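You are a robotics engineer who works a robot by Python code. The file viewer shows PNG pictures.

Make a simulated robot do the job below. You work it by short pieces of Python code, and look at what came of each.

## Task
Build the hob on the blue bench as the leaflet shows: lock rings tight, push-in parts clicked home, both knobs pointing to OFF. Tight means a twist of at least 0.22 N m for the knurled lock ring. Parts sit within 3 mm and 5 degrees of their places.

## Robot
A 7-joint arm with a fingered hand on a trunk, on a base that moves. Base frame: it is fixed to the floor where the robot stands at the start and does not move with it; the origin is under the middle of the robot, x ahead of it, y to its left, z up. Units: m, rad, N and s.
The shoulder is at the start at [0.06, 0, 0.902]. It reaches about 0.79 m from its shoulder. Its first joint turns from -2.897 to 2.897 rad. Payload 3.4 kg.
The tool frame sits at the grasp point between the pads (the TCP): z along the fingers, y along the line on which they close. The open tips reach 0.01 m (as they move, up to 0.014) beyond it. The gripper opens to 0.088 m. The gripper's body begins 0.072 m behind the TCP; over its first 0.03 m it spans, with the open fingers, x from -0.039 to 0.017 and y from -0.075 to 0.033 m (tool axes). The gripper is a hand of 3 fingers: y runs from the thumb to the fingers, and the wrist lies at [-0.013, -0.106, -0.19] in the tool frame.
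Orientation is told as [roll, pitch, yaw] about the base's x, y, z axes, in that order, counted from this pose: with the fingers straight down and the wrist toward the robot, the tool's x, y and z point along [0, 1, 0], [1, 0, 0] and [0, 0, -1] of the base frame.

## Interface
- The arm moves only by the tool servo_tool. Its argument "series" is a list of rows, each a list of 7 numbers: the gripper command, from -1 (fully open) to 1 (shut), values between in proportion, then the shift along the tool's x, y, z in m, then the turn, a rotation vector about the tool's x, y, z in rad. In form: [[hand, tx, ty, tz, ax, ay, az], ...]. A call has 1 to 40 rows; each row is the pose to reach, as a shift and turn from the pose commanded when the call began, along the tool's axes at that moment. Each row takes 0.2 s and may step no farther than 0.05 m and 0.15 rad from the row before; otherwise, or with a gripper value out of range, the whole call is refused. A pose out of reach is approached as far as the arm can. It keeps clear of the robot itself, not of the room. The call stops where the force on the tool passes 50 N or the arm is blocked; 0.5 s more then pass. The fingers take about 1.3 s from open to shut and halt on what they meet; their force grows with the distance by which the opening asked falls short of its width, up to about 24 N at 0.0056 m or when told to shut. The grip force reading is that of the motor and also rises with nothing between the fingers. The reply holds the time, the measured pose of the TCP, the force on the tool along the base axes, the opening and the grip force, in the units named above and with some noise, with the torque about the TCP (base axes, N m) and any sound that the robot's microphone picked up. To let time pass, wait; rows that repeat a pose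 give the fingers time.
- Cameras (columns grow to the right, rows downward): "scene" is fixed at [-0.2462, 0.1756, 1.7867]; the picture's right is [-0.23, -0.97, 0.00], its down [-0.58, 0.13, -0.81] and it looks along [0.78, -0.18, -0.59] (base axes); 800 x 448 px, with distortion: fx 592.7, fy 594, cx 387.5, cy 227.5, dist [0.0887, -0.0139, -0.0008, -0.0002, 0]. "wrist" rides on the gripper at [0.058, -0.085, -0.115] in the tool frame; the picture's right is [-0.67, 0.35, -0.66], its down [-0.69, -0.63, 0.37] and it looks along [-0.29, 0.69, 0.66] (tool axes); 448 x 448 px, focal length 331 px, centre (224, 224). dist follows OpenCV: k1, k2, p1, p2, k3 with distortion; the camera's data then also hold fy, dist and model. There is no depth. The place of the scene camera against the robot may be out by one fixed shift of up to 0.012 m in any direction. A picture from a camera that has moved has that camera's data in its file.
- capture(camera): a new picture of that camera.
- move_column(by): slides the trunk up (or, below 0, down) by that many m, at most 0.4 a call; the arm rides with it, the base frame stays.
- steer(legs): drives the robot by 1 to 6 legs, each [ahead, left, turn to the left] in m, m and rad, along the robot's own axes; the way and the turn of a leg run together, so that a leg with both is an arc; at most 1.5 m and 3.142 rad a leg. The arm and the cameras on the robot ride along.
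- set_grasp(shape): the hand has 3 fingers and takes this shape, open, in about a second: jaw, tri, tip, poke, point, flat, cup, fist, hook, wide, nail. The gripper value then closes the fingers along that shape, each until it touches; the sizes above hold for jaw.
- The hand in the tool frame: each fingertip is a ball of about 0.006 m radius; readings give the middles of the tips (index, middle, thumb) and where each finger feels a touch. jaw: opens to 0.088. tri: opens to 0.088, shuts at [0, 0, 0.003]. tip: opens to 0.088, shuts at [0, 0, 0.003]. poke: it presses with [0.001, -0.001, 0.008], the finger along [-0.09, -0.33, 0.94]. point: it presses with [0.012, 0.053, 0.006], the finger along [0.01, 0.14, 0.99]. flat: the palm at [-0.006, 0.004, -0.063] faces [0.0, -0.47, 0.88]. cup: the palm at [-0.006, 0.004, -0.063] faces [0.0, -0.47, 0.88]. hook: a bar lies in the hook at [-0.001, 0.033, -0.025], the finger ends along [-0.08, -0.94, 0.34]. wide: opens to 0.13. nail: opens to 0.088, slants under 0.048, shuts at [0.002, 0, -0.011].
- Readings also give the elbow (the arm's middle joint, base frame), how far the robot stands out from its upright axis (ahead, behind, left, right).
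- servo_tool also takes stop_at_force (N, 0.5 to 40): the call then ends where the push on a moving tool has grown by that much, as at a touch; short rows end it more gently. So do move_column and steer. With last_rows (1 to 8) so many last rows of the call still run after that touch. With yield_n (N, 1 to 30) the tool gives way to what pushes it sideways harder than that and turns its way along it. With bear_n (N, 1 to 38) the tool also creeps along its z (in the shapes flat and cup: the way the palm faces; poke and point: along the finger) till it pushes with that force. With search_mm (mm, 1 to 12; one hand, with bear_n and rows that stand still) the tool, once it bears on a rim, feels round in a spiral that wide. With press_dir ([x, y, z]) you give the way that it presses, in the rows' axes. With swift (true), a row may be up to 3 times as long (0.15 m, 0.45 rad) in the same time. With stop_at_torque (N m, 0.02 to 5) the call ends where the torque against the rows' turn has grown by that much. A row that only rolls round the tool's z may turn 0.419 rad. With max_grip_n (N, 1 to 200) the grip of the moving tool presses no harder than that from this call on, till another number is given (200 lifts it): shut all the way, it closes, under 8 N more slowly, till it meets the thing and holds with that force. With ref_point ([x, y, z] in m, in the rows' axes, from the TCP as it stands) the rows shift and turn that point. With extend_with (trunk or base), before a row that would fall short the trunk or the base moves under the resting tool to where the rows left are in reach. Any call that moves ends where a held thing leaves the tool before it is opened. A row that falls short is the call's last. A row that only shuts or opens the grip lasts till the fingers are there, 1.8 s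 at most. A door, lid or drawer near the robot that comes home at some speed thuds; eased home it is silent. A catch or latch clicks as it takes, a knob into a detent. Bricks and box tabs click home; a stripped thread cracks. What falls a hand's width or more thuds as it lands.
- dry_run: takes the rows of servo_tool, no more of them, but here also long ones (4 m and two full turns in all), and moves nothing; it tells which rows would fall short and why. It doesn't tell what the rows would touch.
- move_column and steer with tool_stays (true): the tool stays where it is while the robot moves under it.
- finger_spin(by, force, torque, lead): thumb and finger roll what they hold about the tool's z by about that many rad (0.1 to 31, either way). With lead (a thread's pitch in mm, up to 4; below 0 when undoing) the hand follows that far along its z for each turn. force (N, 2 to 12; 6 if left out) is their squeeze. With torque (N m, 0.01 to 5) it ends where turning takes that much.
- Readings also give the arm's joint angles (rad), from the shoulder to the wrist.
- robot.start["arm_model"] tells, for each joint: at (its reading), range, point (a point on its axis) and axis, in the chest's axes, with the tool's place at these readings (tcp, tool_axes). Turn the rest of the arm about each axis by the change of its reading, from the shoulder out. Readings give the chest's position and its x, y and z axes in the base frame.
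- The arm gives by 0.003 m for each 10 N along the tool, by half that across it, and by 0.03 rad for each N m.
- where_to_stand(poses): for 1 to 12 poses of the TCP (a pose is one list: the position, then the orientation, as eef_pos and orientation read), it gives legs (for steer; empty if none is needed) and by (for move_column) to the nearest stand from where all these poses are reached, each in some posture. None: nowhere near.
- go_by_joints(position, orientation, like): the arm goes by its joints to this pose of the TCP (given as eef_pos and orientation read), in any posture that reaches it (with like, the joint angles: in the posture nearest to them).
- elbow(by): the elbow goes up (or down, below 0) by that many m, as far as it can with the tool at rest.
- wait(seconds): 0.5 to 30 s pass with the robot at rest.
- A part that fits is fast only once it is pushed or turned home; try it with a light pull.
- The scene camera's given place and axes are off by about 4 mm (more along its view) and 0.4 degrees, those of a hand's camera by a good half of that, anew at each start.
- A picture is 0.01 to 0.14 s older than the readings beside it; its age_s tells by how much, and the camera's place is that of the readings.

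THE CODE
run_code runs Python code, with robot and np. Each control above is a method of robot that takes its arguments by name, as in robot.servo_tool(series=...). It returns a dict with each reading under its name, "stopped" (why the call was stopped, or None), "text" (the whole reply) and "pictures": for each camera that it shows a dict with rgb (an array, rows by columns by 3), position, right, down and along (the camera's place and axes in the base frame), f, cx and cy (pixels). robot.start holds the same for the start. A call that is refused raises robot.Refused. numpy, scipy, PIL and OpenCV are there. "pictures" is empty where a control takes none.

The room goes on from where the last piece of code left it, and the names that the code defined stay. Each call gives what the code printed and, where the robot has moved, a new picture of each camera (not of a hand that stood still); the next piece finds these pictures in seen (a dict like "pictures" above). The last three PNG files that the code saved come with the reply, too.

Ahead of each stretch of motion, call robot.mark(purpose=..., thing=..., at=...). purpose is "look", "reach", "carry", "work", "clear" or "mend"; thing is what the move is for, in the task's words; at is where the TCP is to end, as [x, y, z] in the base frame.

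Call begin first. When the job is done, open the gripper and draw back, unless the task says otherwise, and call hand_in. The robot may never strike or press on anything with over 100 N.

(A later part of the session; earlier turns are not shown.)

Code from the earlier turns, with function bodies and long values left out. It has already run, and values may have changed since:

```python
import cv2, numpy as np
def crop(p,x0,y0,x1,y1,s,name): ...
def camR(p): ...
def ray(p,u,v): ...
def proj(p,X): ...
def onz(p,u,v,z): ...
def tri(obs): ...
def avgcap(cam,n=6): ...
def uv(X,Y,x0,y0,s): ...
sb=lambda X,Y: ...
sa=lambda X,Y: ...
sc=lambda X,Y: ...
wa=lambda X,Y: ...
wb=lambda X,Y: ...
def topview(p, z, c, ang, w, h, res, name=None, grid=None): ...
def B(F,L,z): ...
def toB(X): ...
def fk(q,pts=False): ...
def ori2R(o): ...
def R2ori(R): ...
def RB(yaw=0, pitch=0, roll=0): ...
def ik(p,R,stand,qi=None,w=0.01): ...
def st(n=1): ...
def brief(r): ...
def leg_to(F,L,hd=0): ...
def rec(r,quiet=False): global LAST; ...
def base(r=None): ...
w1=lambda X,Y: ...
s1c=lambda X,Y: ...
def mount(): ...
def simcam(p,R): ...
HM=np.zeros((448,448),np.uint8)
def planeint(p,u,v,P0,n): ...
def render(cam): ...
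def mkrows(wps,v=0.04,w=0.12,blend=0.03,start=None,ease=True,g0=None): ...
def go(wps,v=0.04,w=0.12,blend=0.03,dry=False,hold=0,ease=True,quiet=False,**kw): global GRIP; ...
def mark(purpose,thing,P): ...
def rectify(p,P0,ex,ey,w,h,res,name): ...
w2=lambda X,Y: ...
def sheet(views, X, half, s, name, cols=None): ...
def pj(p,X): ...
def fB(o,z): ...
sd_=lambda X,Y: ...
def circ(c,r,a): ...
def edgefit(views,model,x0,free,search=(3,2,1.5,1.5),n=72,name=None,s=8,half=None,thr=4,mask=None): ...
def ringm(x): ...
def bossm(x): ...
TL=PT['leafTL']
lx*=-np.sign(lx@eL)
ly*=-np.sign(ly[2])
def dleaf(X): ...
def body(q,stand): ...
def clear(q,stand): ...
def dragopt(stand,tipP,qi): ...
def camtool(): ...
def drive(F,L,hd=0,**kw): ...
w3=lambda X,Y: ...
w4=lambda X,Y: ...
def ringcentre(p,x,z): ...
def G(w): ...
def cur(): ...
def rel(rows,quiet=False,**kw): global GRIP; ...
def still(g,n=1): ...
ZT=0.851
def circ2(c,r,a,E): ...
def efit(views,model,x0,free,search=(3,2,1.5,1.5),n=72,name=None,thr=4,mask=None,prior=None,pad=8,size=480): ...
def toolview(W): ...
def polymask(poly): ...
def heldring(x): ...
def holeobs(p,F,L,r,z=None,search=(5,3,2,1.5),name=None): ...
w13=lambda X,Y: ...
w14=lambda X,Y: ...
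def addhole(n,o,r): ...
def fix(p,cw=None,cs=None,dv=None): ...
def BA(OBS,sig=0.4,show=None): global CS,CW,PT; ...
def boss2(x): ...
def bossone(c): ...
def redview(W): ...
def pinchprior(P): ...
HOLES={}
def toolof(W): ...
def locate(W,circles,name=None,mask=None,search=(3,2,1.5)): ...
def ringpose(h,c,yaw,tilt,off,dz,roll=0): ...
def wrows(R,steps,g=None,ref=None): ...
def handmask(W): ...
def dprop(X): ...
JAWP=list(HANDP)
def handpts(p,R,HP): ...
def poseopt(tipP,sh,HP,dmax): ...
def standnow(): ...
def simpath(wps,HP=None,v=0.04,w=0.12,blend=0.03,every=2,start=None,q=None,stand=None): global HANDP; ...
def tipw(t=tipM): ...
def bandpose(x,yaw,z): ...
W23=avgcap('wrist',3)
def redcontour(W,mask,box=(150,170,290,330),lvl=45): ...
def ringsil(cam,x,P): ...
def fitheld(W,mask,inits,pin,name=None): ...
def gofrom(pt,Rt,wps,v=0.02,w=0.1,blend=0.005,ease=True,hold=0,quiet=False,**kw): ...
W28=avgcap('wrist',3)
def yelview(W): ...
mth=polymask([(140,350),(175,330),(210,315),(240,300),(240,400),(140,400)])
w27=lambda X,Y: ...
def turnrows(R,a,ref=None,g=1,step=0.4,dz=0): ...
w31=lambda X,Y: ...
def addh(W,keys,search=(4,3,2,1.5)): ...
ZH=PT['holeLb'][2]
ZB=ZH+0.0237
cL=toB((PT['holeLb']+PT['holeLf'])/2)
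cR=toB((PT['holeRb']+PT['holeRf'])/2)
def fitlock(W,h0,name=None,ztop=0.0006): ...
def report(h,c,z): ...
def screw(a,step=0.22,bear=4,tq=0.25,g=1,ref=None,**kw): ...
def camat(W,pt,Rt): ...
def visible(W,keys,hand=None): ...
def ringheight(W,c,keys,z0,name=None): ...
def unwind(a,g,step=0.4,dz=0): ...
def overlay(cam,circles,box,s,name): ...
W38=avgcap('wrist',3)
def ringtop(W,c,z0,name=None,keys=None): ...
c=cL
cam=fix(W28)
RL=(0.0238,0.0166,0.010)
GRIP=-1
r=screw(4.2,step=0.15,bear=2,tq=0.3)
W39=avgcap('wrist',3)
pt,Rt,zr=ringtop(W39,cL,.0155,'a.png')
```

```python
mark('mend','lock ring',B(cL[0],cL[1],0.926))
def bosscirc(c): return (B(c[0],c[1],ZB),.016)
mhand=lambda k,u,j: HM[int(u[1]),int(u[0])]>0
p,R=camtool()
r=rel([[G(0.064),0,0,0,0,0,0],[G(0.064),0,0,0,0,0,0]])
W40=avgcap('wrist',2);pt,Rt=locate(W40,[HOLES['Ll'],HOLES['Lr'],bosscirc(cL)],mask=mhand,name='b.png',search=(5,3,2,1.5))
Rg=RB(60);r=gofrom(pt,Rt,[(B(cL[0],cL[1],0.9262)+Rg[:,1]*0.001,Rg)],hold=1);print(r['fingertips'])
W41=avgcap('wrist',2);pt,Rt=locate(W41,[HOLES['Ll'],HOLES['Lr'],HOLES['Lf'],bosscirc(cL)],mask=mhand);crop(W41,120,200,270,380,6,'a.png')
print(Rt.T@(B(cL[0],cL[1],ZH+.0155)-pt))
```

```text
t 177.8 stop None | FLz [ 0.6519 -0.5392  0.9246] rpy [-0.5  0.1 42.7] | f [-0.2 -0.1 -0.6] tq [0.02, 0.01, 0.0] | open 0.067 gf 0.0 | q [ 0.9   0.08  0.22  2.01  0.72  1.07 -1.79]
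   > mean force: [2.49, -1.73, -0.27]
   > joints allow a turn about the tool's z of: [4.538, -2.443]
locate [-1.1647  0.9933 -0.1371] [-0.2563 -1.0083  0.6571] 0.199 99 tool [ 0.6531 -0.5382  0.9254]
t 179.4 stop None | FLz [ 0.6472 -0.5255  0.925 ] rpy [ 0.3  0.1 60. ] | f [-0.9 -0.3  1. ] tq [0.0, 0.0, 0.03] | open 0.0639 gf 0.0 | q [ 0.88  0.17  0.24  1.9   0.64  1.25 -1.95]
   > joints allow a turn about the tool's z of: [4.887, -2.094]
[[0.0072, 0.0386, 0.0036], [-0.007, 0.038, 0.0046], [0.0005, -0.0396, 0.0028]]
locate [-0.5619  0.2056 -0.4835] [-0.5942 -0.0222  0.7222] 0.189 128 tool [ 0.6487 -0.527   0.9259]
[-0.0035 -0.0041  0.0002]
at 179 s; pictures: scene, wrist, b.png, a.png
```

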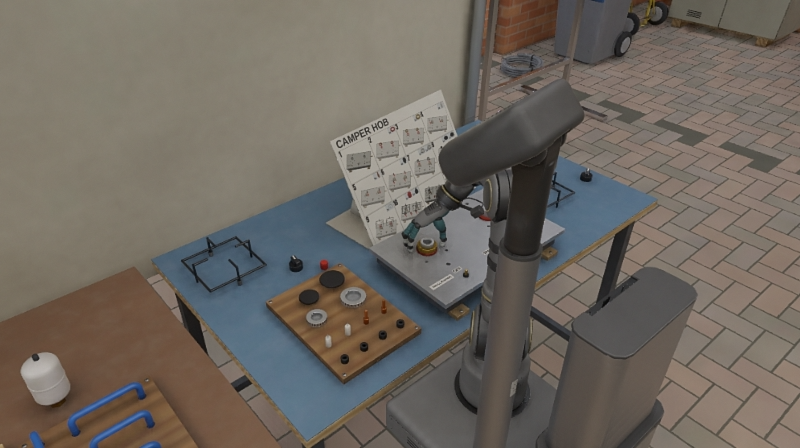

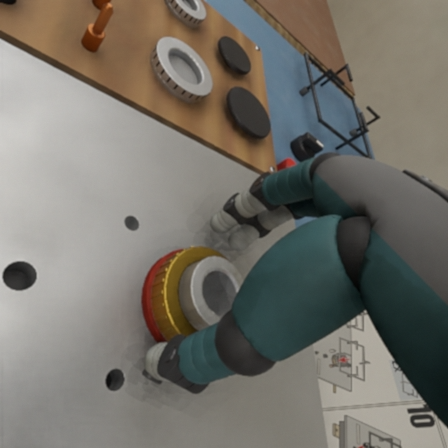

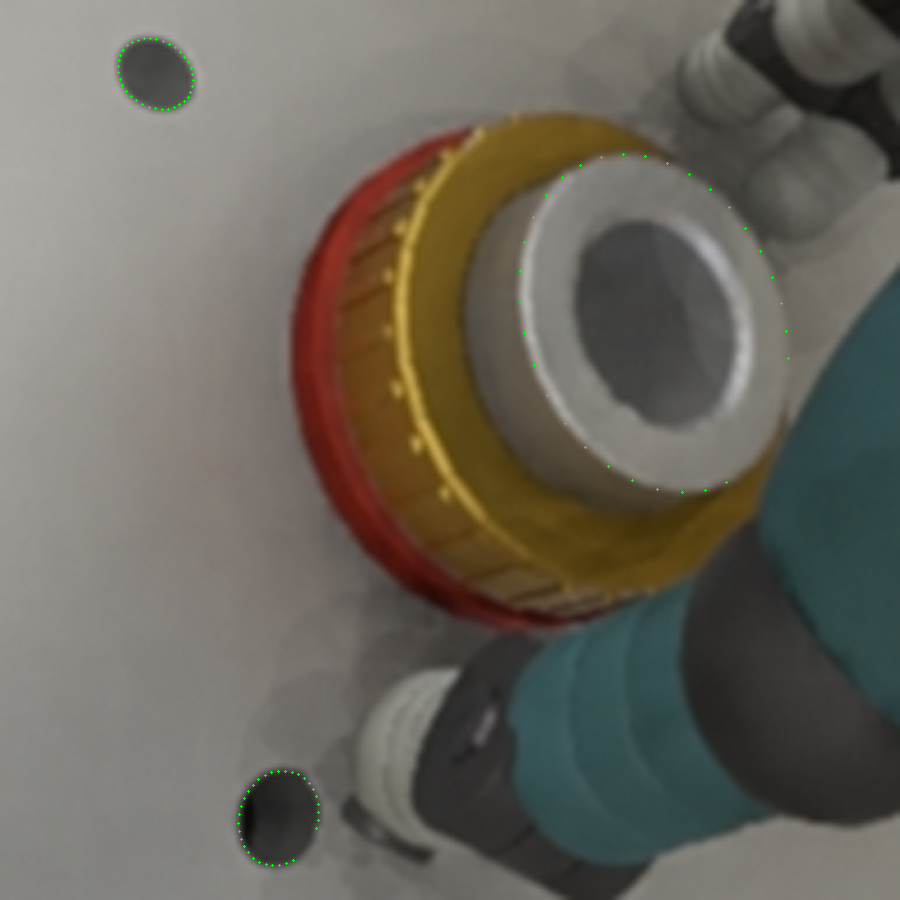

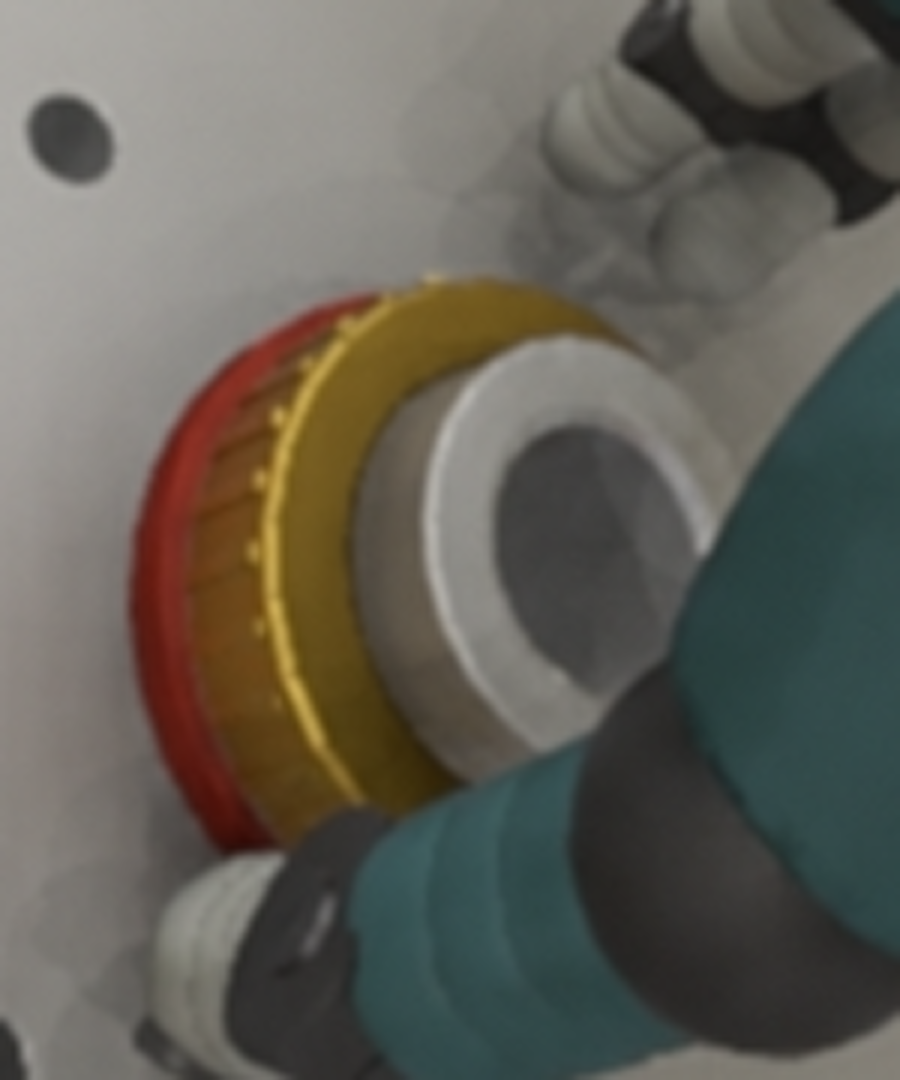

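```python
r=rel([[GRIP,-.003,-.002,0,0,0,0],[GRIP,-.004,-.0029,-.0003,0,0,0],[GRIP,-.004,-.0029,-.0003,0,0,0]])
W42=avgcap('wrist',2);pt,Rt=locate(W42,[HOLES['Ll'],HOLES['Lr'],HOLES['Lf'],bosscirc(cL)],mask=mhand)
d=Rt.T@(B(cL[0],cL[1],ZH+.0155)-pt);print(d)
if np.hypot(d[0]-.0005,d[1]+.0012)<0.0015:
    mark('work','lock ring',B(cL[0],cL[1],0.926))
    r=rel(still(1,2),max_grip_n=20);print(r['fingertips'])
    W43=avgcap('wrist',2);crop(W43,120,200,270,380,6,'a.png')
```

```text
t 180.2 stop None | FLz [ 0.6503 -0.5319  0.9253] rpy [ 0.5  0.1 59.9] | f [ 0.4 -0.1  0.2] tq [-0.01, 0.0, -0.04] | open 0.0639 gf 0.1 | q [ 0.88  0.18  0.24  1.88  0.63  1.25 -1.95]
   > joints allow a turn about the tool's z of: [4.887, -2.094]
locate [-0.3817 -1.0025 -0.908 ] [-0.986  -0.2481  0.1599] 0.198 126 tool [ 0.6506 -0.5319  0.9256]
[ 0.0006 -0.0008 -0.0001]
t 182.0 stop None | FLz [ 0.6504 -0.5329  0.9254] rpy [ 0.3  0.1 59.9] | f [ 0.9 -0.7  0.2] tq [-0.01, -0.02, -0.05] | open 0.0372 gf 20.2 | q [ 0.88  0.18  0.24  1.88  0.63  1.25 -1.95]
   > mean force: [0.09, 0.14, -0.01]
   > touch: [[0.0074, 0.0218, 0.0033], [-0.0068, 0.0222, 0.0027], [0.0008, -0.0235, 0.0015]]
   > joints allow a turn about the tool's z of: [4.887, -2.094]
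[[0.0085, 0.025, 0.0036], [-0.007, 0.0252, 0.0034], [0.0002, -0.0275, 0.0016]]
at 182 s; pictures: scene, wrist, a.png
```

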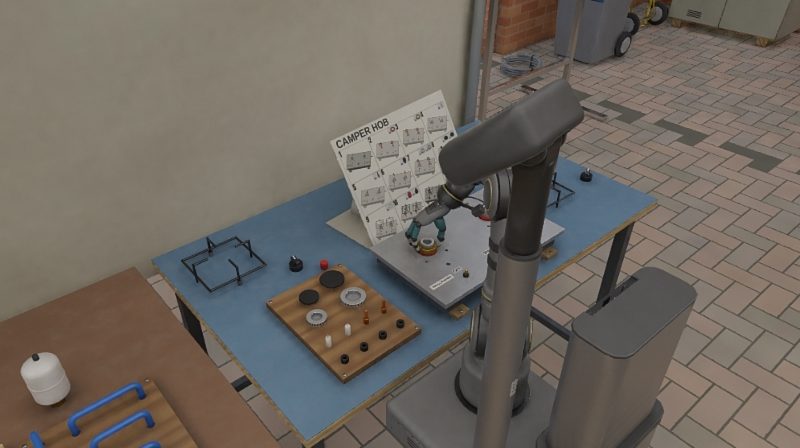

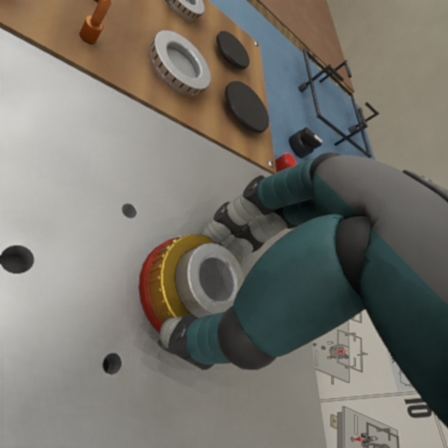

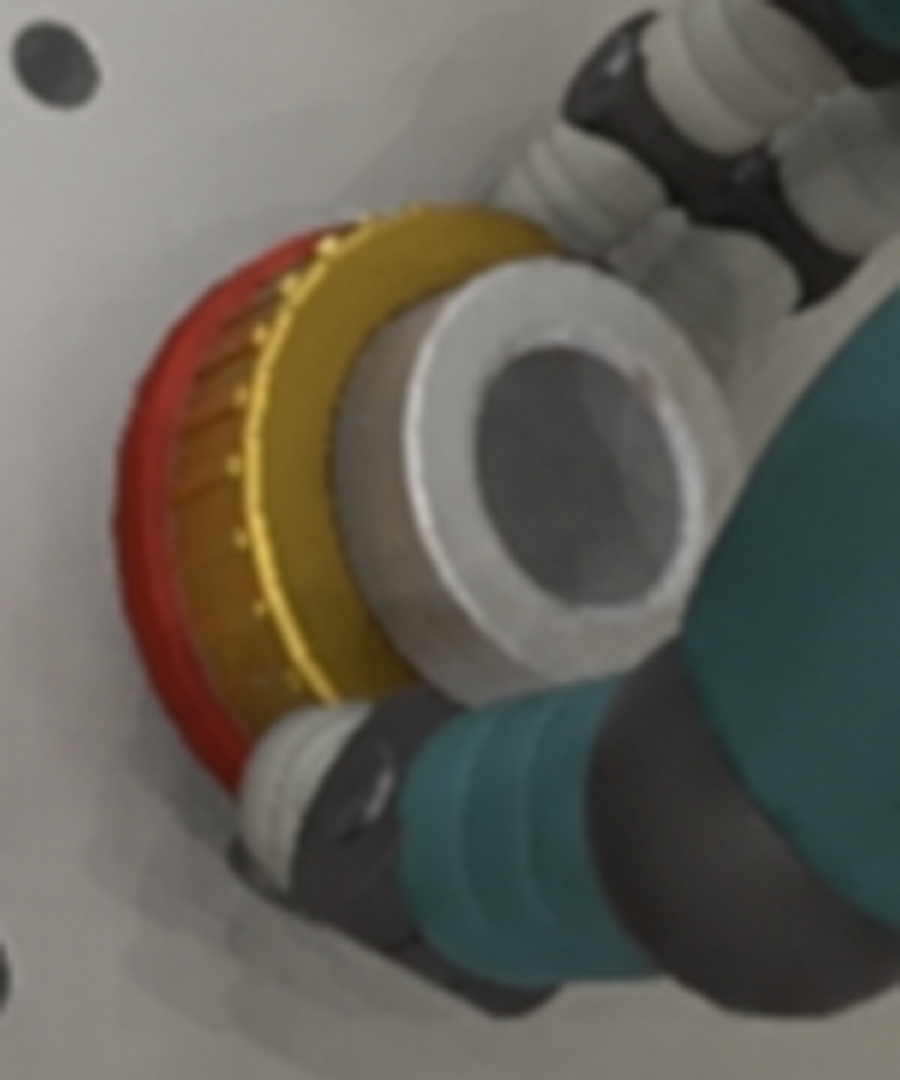

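```python
REF=[0.0005,-0.0008,0.003]
r=rel([[1,0,0,a*0.0015/6.283,0,0,a] for a in np.arange(1,36)*0.1],ref_point=REF,stop_at_torque=0.3);print(r['fingertips'])
W44=avgcap('wrist',2);crop(W44,120,200,270,380,6,'a.png')
```

```text
t 183.4 stop stopped in row 4: the torque grew by the amount asked; the commanded pose is now the measured one | FLz [ 0.6508 -0.5319  0.925 ] rpy [ 0.5 -0.2 45.4] | f [ 0.4 -0.4 -0.1] tq [0.03, 0.01, 0.36] | open 0.0333 gf 19.6 | q [ 0.89  0.09  0.21  2.    0.71  1.11 -1.81]
   > touch: [[0.0069, 0.0207, 0.004], [-0.0051, 0.0214, 0.004], [-0.0045, -0.0234, 0.0024]]
   > joints allow a turn about the tool's z of: [4.538, -2.443]
   > stopped in row 4: the torque grew by the amount asked; the commanded pose is now the measured one
[[0.0082, 0.024, 0.0042], [-0.0068, 0.0247, 0.0037], [-0.0042, -0.0259, 0.0029]]
at 183 s; pictures: scene, wrist, a.png
```

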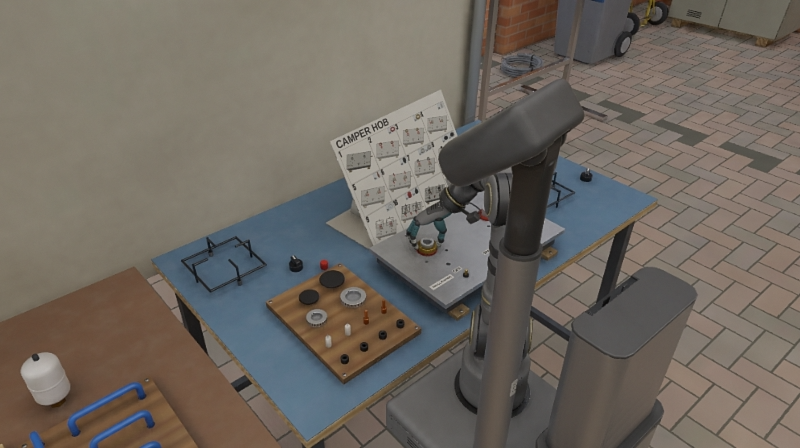

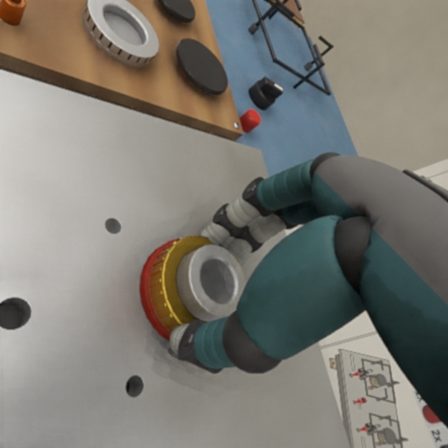

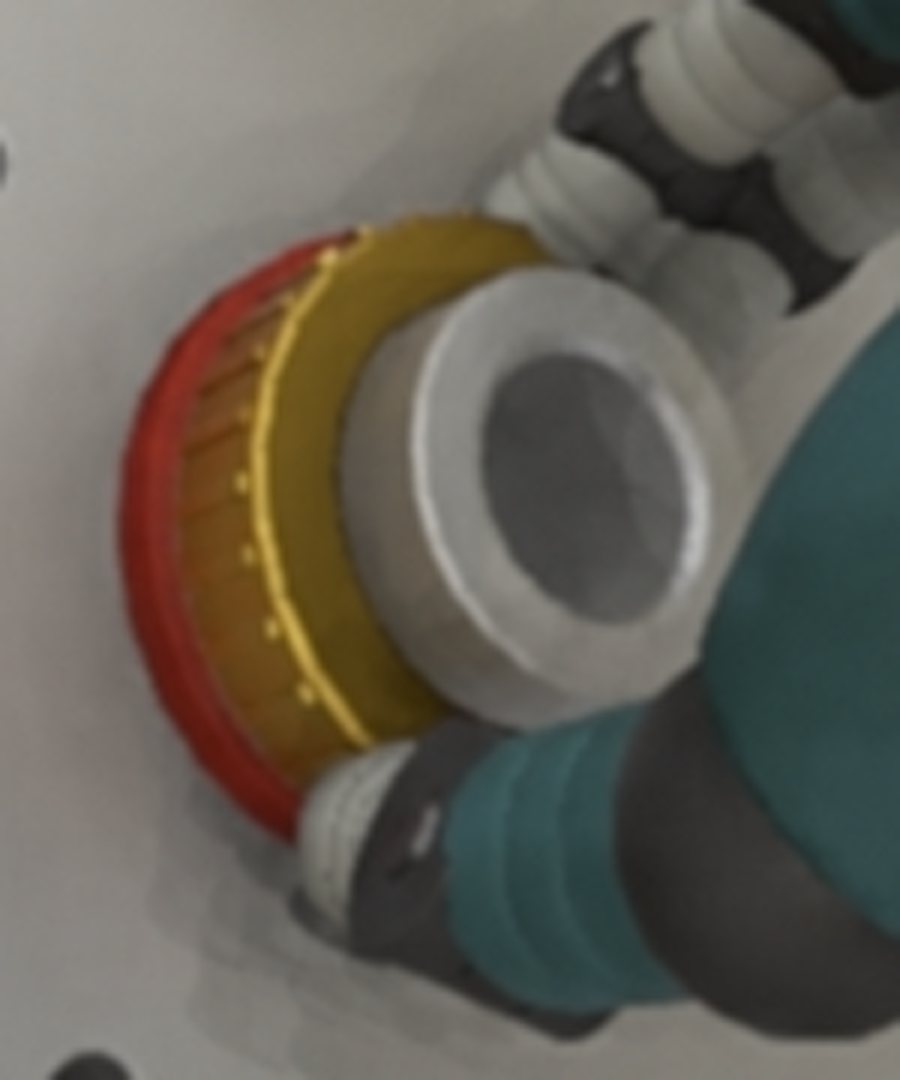

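```python
p,R=camtool()
mark('clear','lock ring',p+[0,0,.06])
r=rel([[G(0.064),0,0,0,0,0,-0.05]])
p,R=camtool()
r=go([(p+[0,0,0.04],R),(B(0.73,-0.61,1.0),RB(-35))],blend=0.03,w=0.14)
W45=avgcap('wrist',2)
mark('reach','second lock ring',B(0.799,-0.934,0.861))
r=drive(0.205,-0.60)
W46=avgcap('wrist',3);crop(W46,0,0,448,448,2.5,'a.png');crop(W45,0,0,448,448,2.5,'b.png')
```

```text
t 184.1 stop None | FLz [ 0.6504 -0.5317  0.925 ] rpy [ 0.6 -0.2 48.1] | f [ 0.3 -0.9  0.2] tq [-0.03, 0.0, 0.01] | open 0.0415 gf 0.0 | q [ 0.88  0.1   0.21  1.98  0.7   1.14 -1.84]
   > touch: [-, -, [-0.0039, -0.0223, 0.0019]]
   > joints allow a turn about the tool's z of: [4.712, -2.269]
t 187.5 stop None | FLz [ 0.7296 -0.6106  1.    ] rpy [  0.1  -0.1 -35.2] | f [-0.1  1.8 -0.4] tq [0.02, -0.01, 0.0] | open 0.0631 gf 0.0 | q [ 0.75  0.05  0.3   1.8  -0.17  0.66  0.25]
   > joints allow a turn about the tool's z of: [1.92, -2.094]
t 189.2 stop None | FLz [ 0.675  -0.8052  0.999 ] rpy [  0.1  -0.1 -35.3] | f [-0.6 -0.1 -0.3] tq [-0.01, 0.01, -0.02] | open 0.0631 gf 0.0 | q [ 0.75  0.04  0.3   1.8  -0.17  0.66  0.25]
base [ 0.2078 -0.5956  0.981 ] -0.23 [0.52, 0.277, 0.267, 0.279]
at 189 s; pictures: scene, wrist, a.png, b.png
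```

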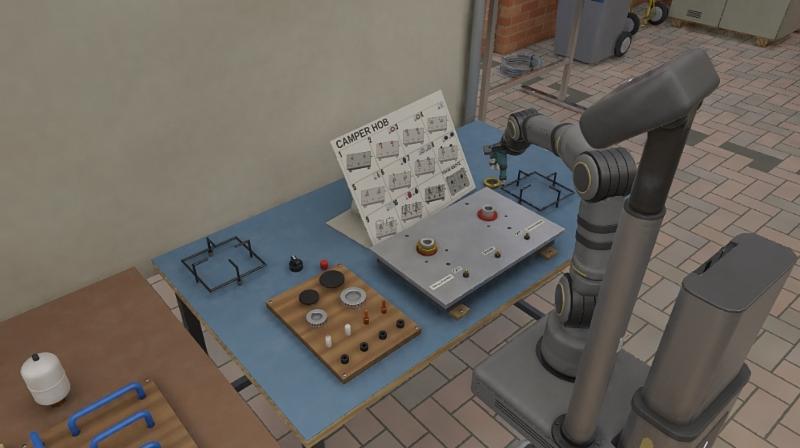

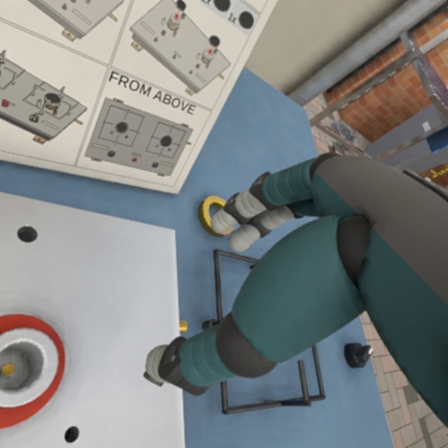

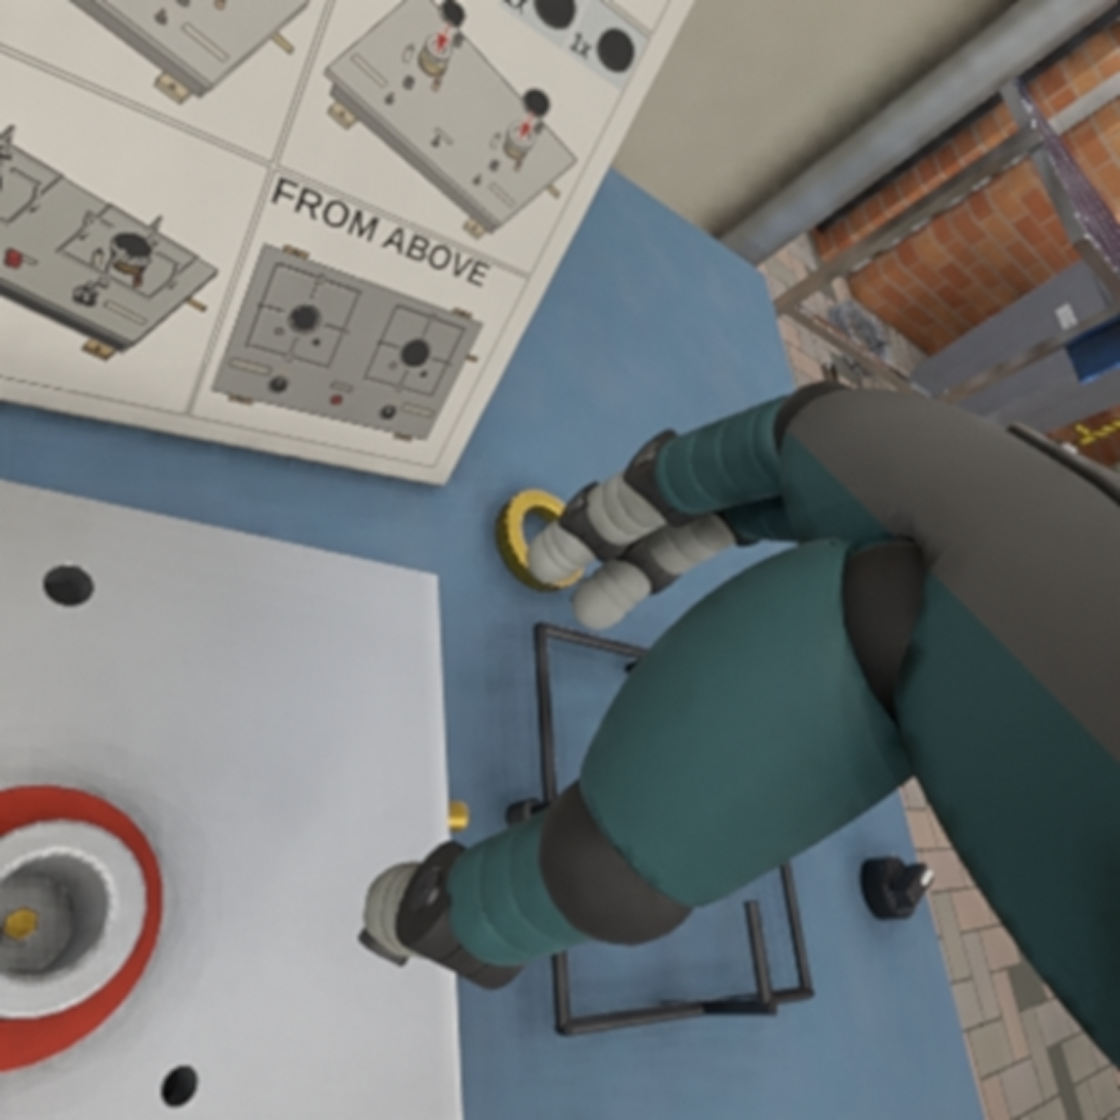

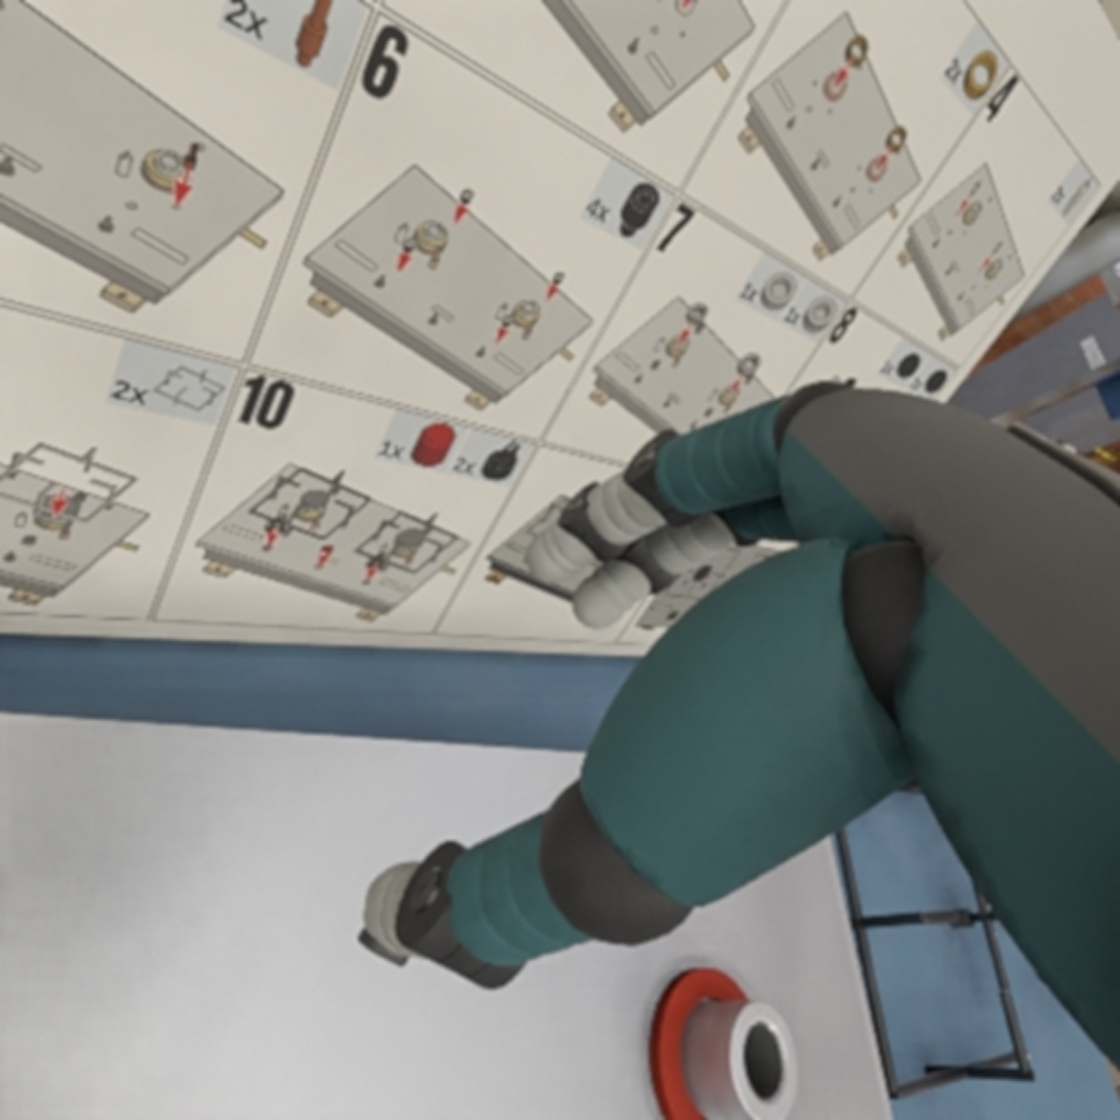

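```python
w46=lambda X,Y:(W46,)+uv(X,Y,0,0,2.5)
print('pan corner',fB(w46(541,629),.871),'near-left',fB(w46(563,1030),.871),'leaf',fB(w46(446,485),.859),'hob',fB(w46(436,574),ZH),'knob2',fB(w46(884,888),.858))
mf=polymask([uv(X,Y,0,0,2.5) for X,Y in ((570,500),(520,550),(535,590),(600,600),(650,480))])
x,e,n=efit([yelview(W46)],lambda x:ringm(x)[:2],[.799,-.934,ZT+.010,*RL],[0,1],search=(6,3,2,1.5),mask=mf,name='a.png');print(x,e,n)
rectify(fix(W46),TL+0.29*lx+0.195*ly,lx,ly,0.125,0.10,0.00012,'b.png')
Rg=RB(-55);pg=B(x[0],x[1],0.895)
wps=[(B(0.775,-0.915,0.96),Rg),(pg,Rg,G(0.062))];simpath(wps,JAWP)
r=go(wps,blend=0.04,hold=1)
W47=avgcap('wrist',3)
x,e,n=efit([yelview(W47)],ringm,x,[0,1],search=(8,4,2,1.5),name='c.png',mask=mth);print(x,e,n,toB(camtool()[0]))
```

```text
pan corner [ 0.7508 -0.9273  0.871 ] near-left [ 0.6062 -0.9198  0.871 ] leaf [ 0.8144 -0.892   0.859 ] hob [ 0.745  -0.8498  0.9102] knob2 [ 0.6389 -1.1766  0.858 ]
[ 0.8021 -0.9481  0.861   0.0238  0.0166  0.01  ] 0.252 40
0 [ 0.682 -0.813  0.997] [ 0.73  0.07  0.27  1.78 -0.2   0.67  0.29] 0.0 leaf 0.135 prop 0.135 table 0.075
2 [ 0.727 -0.862  0.979] [ 0.65  0.33  0.21  1.51 -0.39  0.72  0.53] 0.0 leaf 0.096 prop 0.096 table 0.075
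4 [ 0.772 -0.912  0.956] [ 0.59  0.63  0.16  1.13 -0.49  0.84  0.69] 0.0 leaf 0.082 prop 0.055 table 0.075
6 [ 0.798 -0.943  0.904] [ 0.59  0.87  0.13  0.92 -0.49  0.81  0.66] 0.0 leaf 0.056 prop 0.008 table 0.044
7 [ 0.802 -0.948  0.895] [ 0.58  0.91  0.12  0.87 -0.48  0.81  0.65] 0.0 leaf 0.050 prop 0.000 table 0.035
t 191.1 stop None | FLz [ 0.8028 -0.9487  0.8952] rpy [  0.2   0.2 -54.9] | f [ 0.3 -0.1 -0.5] tq [0.0, 0.02, 0.03] | open 0.0629 gf 0.1 | q [ 0.59  0.92  0.13  0.84 -0.47  0.82  0.64]
   > joints allow a turn about the tool's z of: [0.349, -0.873]
[ 0.8039 -0.9472  0.861   0.0238  0.0166  0.01  ] 0.387 101 [ 0.8029 -0.9493  0.8946]
at 191 s; pictures: scene, wrist, a.png, b.png, c.png
```

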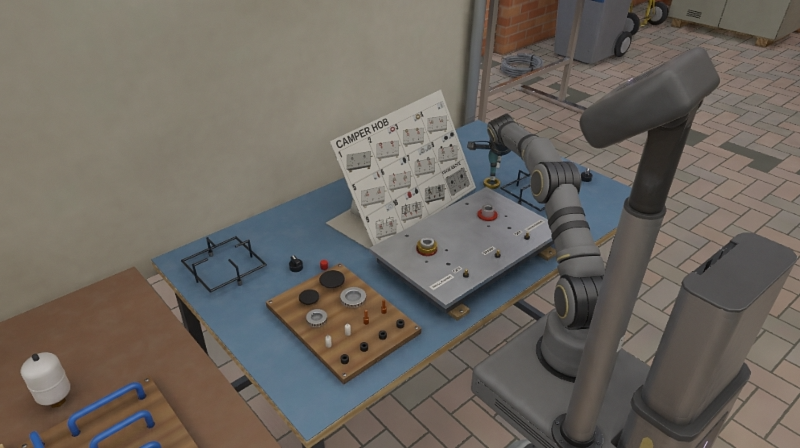

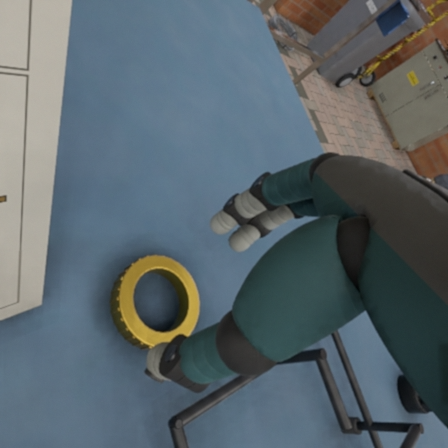

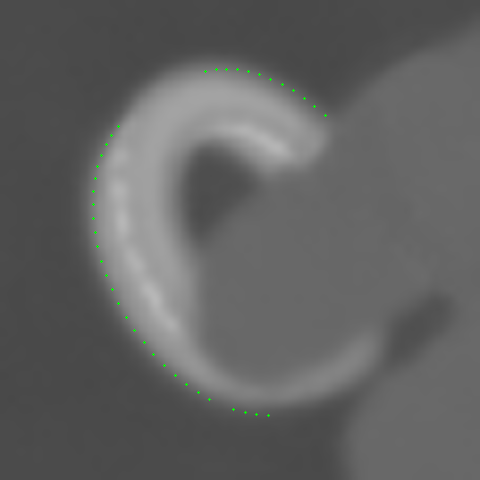

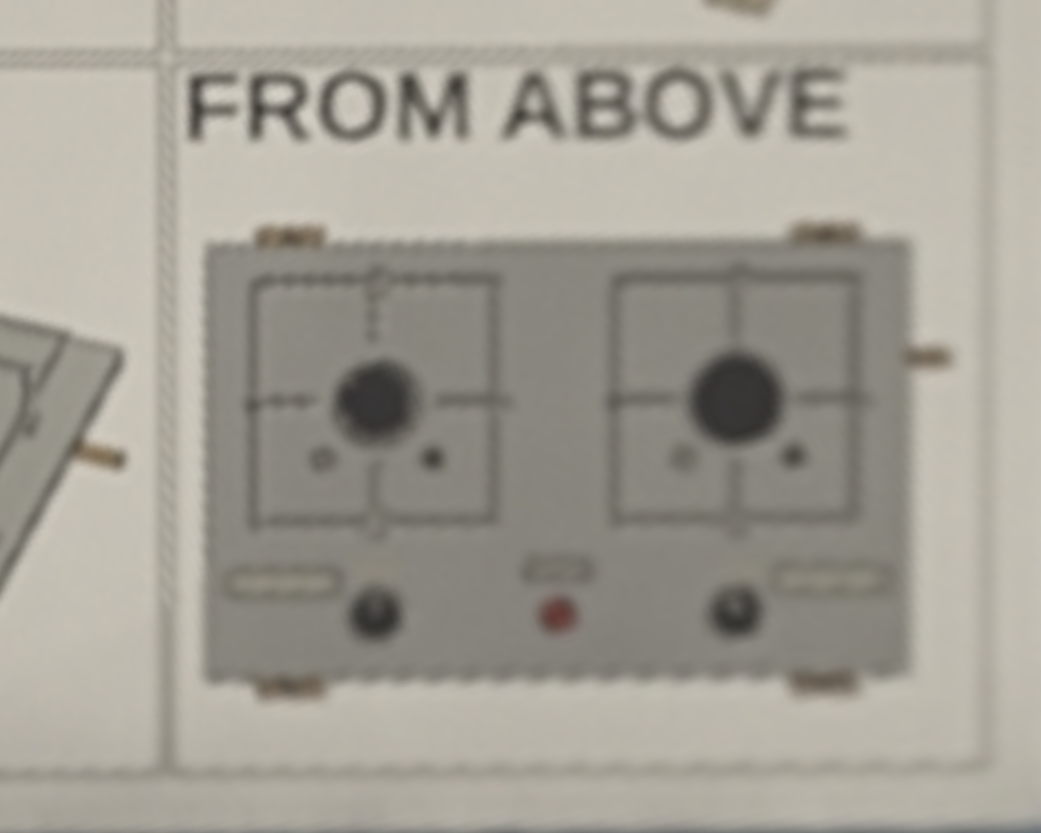

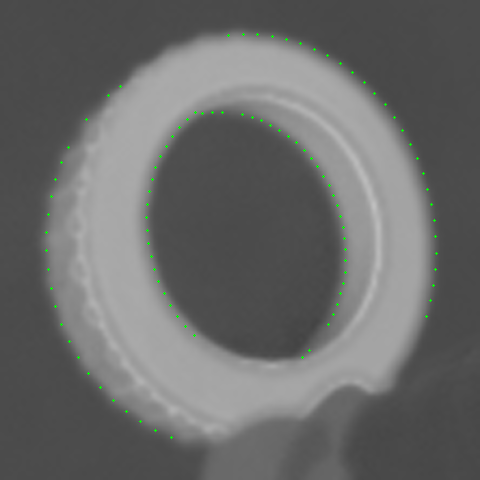

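```python
x,e,n=efit([yelview(W47)],ringm,[x[0],x[1],ZT+.0088,.0238,.0164,.0078],[0,1],search=(3,2,1.5),mask=mth);print(x,e)
pg=B(x[0],x[1],0.8612)+Rg[:,1]*0.0005-Rg[:,0]*0.0005
r=go([(pg,Rg,G(0.06))],v=0.012,hold=1);print(toB(camtool()[0]))
r=rel(still(1,2),max_grip_n=18);print(r['fingertips'])
mark('carry','second lock ring',B(cR[0],cR[1],0.93))
r=rel([[1,0,0,-0.006,0,0,0],[1,0,0,-0.018,0,0,0],[1,0,0,-0.034,0,0,0],[1,0,0,-0.05,0,0,0]]);print(r['fingertips'])
W48=avgcap('wrist',3);crop(W48,130,190,290,380,6,'a.png')
hl=fitlock(W48,np.r_[0.0005,-.0015,0,0,0,.0241,.0167,.0081])
```

```text
[ 0.8038 -0.9474  0.8598  0.0238  0.0164  0.0078] 0.4
t 192.5 stop None | FLz [ 0.805  -0.9477  0.8613] rpy [ -0.3  -0.4 -55.5] | f [-0.1 -0.4  0. ] tq [0.03, 0.0, 0.01] | open 0.0596 gf 0.1 | q [ 0.56  0.95  0.08  0.91 -0.5   0.73  0.71]
   > joints allow a turn about the tool's z of: [0.349, -1.047]
[ 0.8036 -0.9482  0.8609]
t 194.1 stop None | FLz [ 0.8049 -0.9478  0.8613] rpy [ -0.2  -0.4 -55.5] | f [-0.2  1.3 -0.5] tq [-0.01, -0.01, 0.02] | open 0.0388 gf 18.0 | q [ 0.56  0.95  0.08  0.91 -0.5   0.73  0.71]
   > mean force: [-0.1, -0.01, 0.1]
   > touch: [[0.0061, 0.0213, 0.0032], [-0.0063, 0.021, 0.0034], [0.0005, -0.0239, 0.003]]
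   > joints allow a turn about the tool's z of: [0.349, -1.047]
[[0.0065, 0.0245, 0.003], [-0.0078, 0.0252, 0.0027], [-0.0004, -0.0279, 0.0026]]
t 195.5 stop None | FLz [ 0.8053 -0.9477  0.9093] rpy [ -0.2  -0.3 -55.5] | f [-0.3 -0.3 -1.9] tq [-0.01, 0.0, 0.0] | open 0.0368 gf 18.1 | q [ 0.57  0.92  0.11  0.81 -0.47  0.86  0.64]
   > touch: [[0.006, 0.0199, 0.0028], [-0.008, 0.0215, 0.003], [0.0, -0.0231, 0.003]]
   > joints allow a turn about the tool's z of: [0.349, -0.873]
[[0.0071, 0.0233, 0.0034], [-0.0088, 0.0237, 0.0039], [0.0008, -0.0274, 0.0026]]
[-0.0008 -0.001   0.0006  0.0165  0.0296  0.0243  0.0167  0.0081] 0.096 125 [0.9479 1.6988]
at 195 s; pictures: scene, wrist, a.png
```

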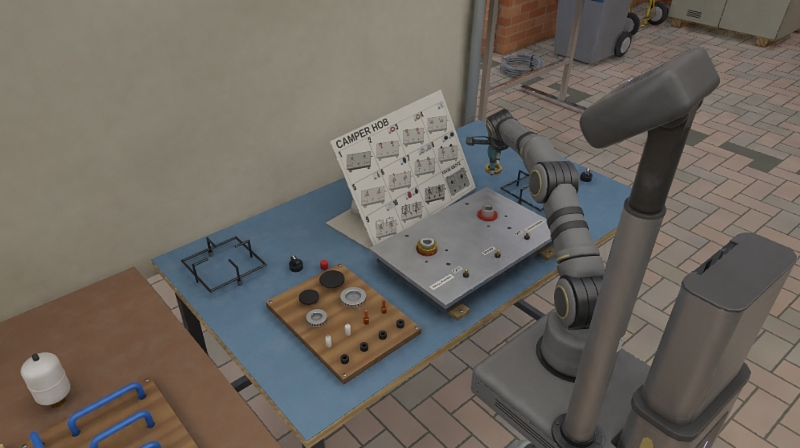

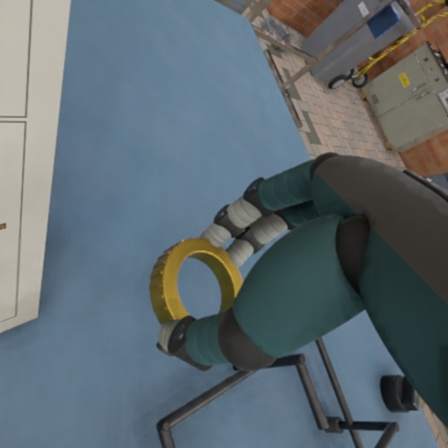

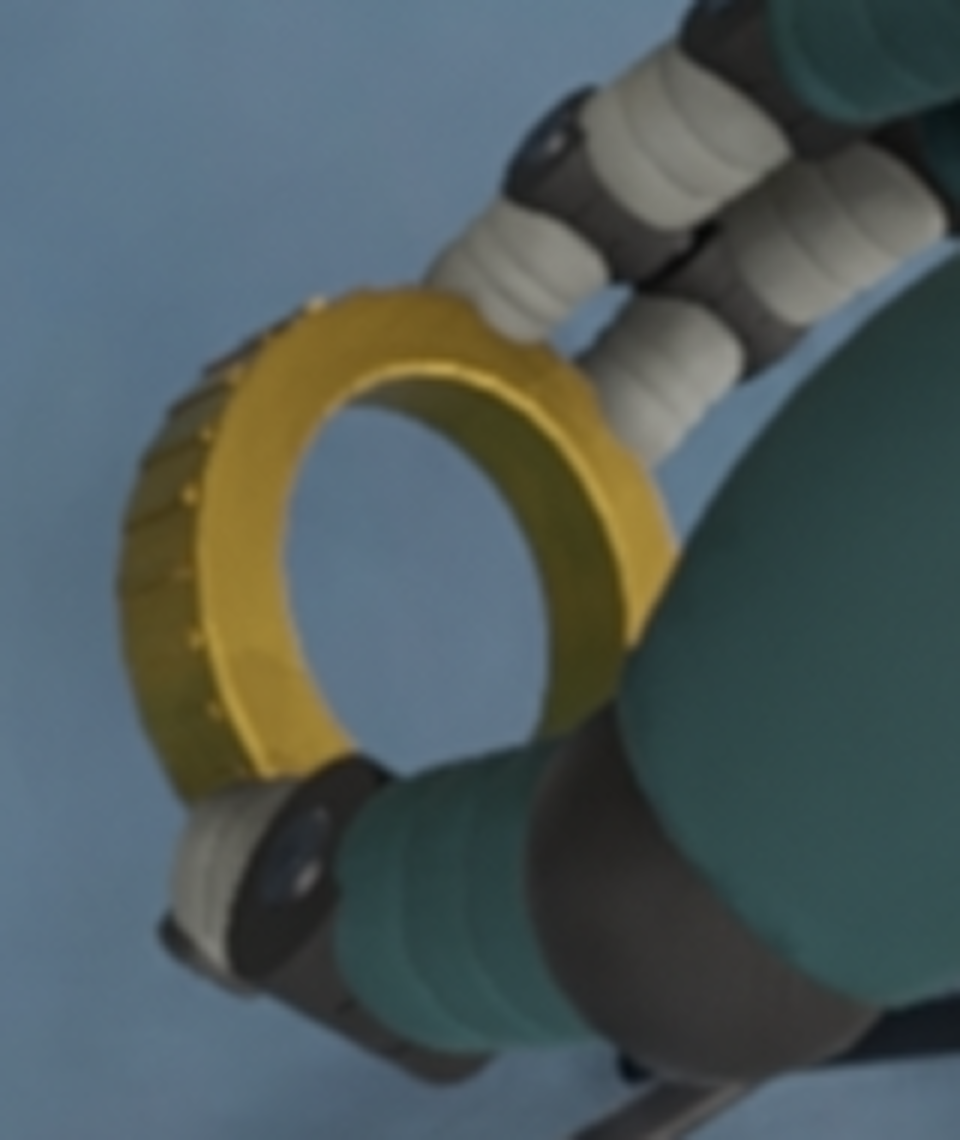

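```python
hl[3:5]*=0.5
p,R=ringpose(hl,cR,100,0,0,0.005)
wps=[(B(0.76,-0.92,0.965),RB(-35)),(B(0.66,-0.78,0.98),RB(70)),(p+[0,0,0.02],R),(p,R)]
rows=mkrows(wps+[(B(cR[0],cR[1],0.928),RB(y)) for y in np.arange(40,-215,-50)],v=0.09,w=0.3,ease=False);print(len(rows),robot.dry_run(series=rows)['text'])
r=go(wps,blend=0.04,w=0.14,hold=1);print(toB(r['elbow']))
W49=avgcap('wrist',3);crop(W49,0,0,448,448,2.5,'b.png')
hl=fitlock(W49,hl);ks=visible(W49,HOLES);print(ks)
pt,Rt=locate(W49,[HOLES[k] for k in ('Rr','Rf')]+[HOLES[k] for k in ks if k in('Lf','Rb')]);report(hl,cR,ZB)
```

```text
28 would fall short: row 28 (row 28: joint 6, 7 at its end (1 is at the shoulder); short by 0.002 m and 0.192 rad; the last pose is in reach with the trunk moved by 0.05 m; with extend_with the robot looks for a place from which the rows are in reach)
fingertips at the last pose, as now bent (base frame): [[0.898, -0.372, 0.926], [0.898, -0.357, 0.926], [0.949, -0.368, 0.926]]
t 200.5 stop None | FLz [ 0.6474 -0.7493  0.948 ] rpy [ -0.5  -0.4 100.2] | f [-0.4 -0.1 -1.3] tq [0.0, 0.02, 0.0] | open 0.0356 gf 17.8 | q [ 1.19  0.89  1.16  1.21 -0.18  1.71 -1.89]
   > touch: [[0.0057, 0.0212, 0.0035], [-0.0063, 0.0213, 0.0032], [0.0001, -0.0245, 0.003]]
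   > joints allow a turn about the tool's z of: [1.571, -0.524]
[ 0.3722 -0.7821  1.1325]
[-0.0008 -0.0013  0.0006  0.0275  0.0492  0.0243  0.0167  0.0081] 0.108 126 [1.5764 2.8193]
['Lf', 'Ll', 'Lr', 'Rb', 'Rf', 'Rl', 'Rr']
locate [-0.075  -0.8061  0.1044] [-0.7864 -1.6298 -0.2595] 0.114 144 tool [ 0.6475 -0.7493  0.9484]
bottom centre [-1.4054 -2.074   5.7507] axis [-0.0347 -0.0235 -0.9991]
at 201 s; pictures: scene, wrist, b.png
```

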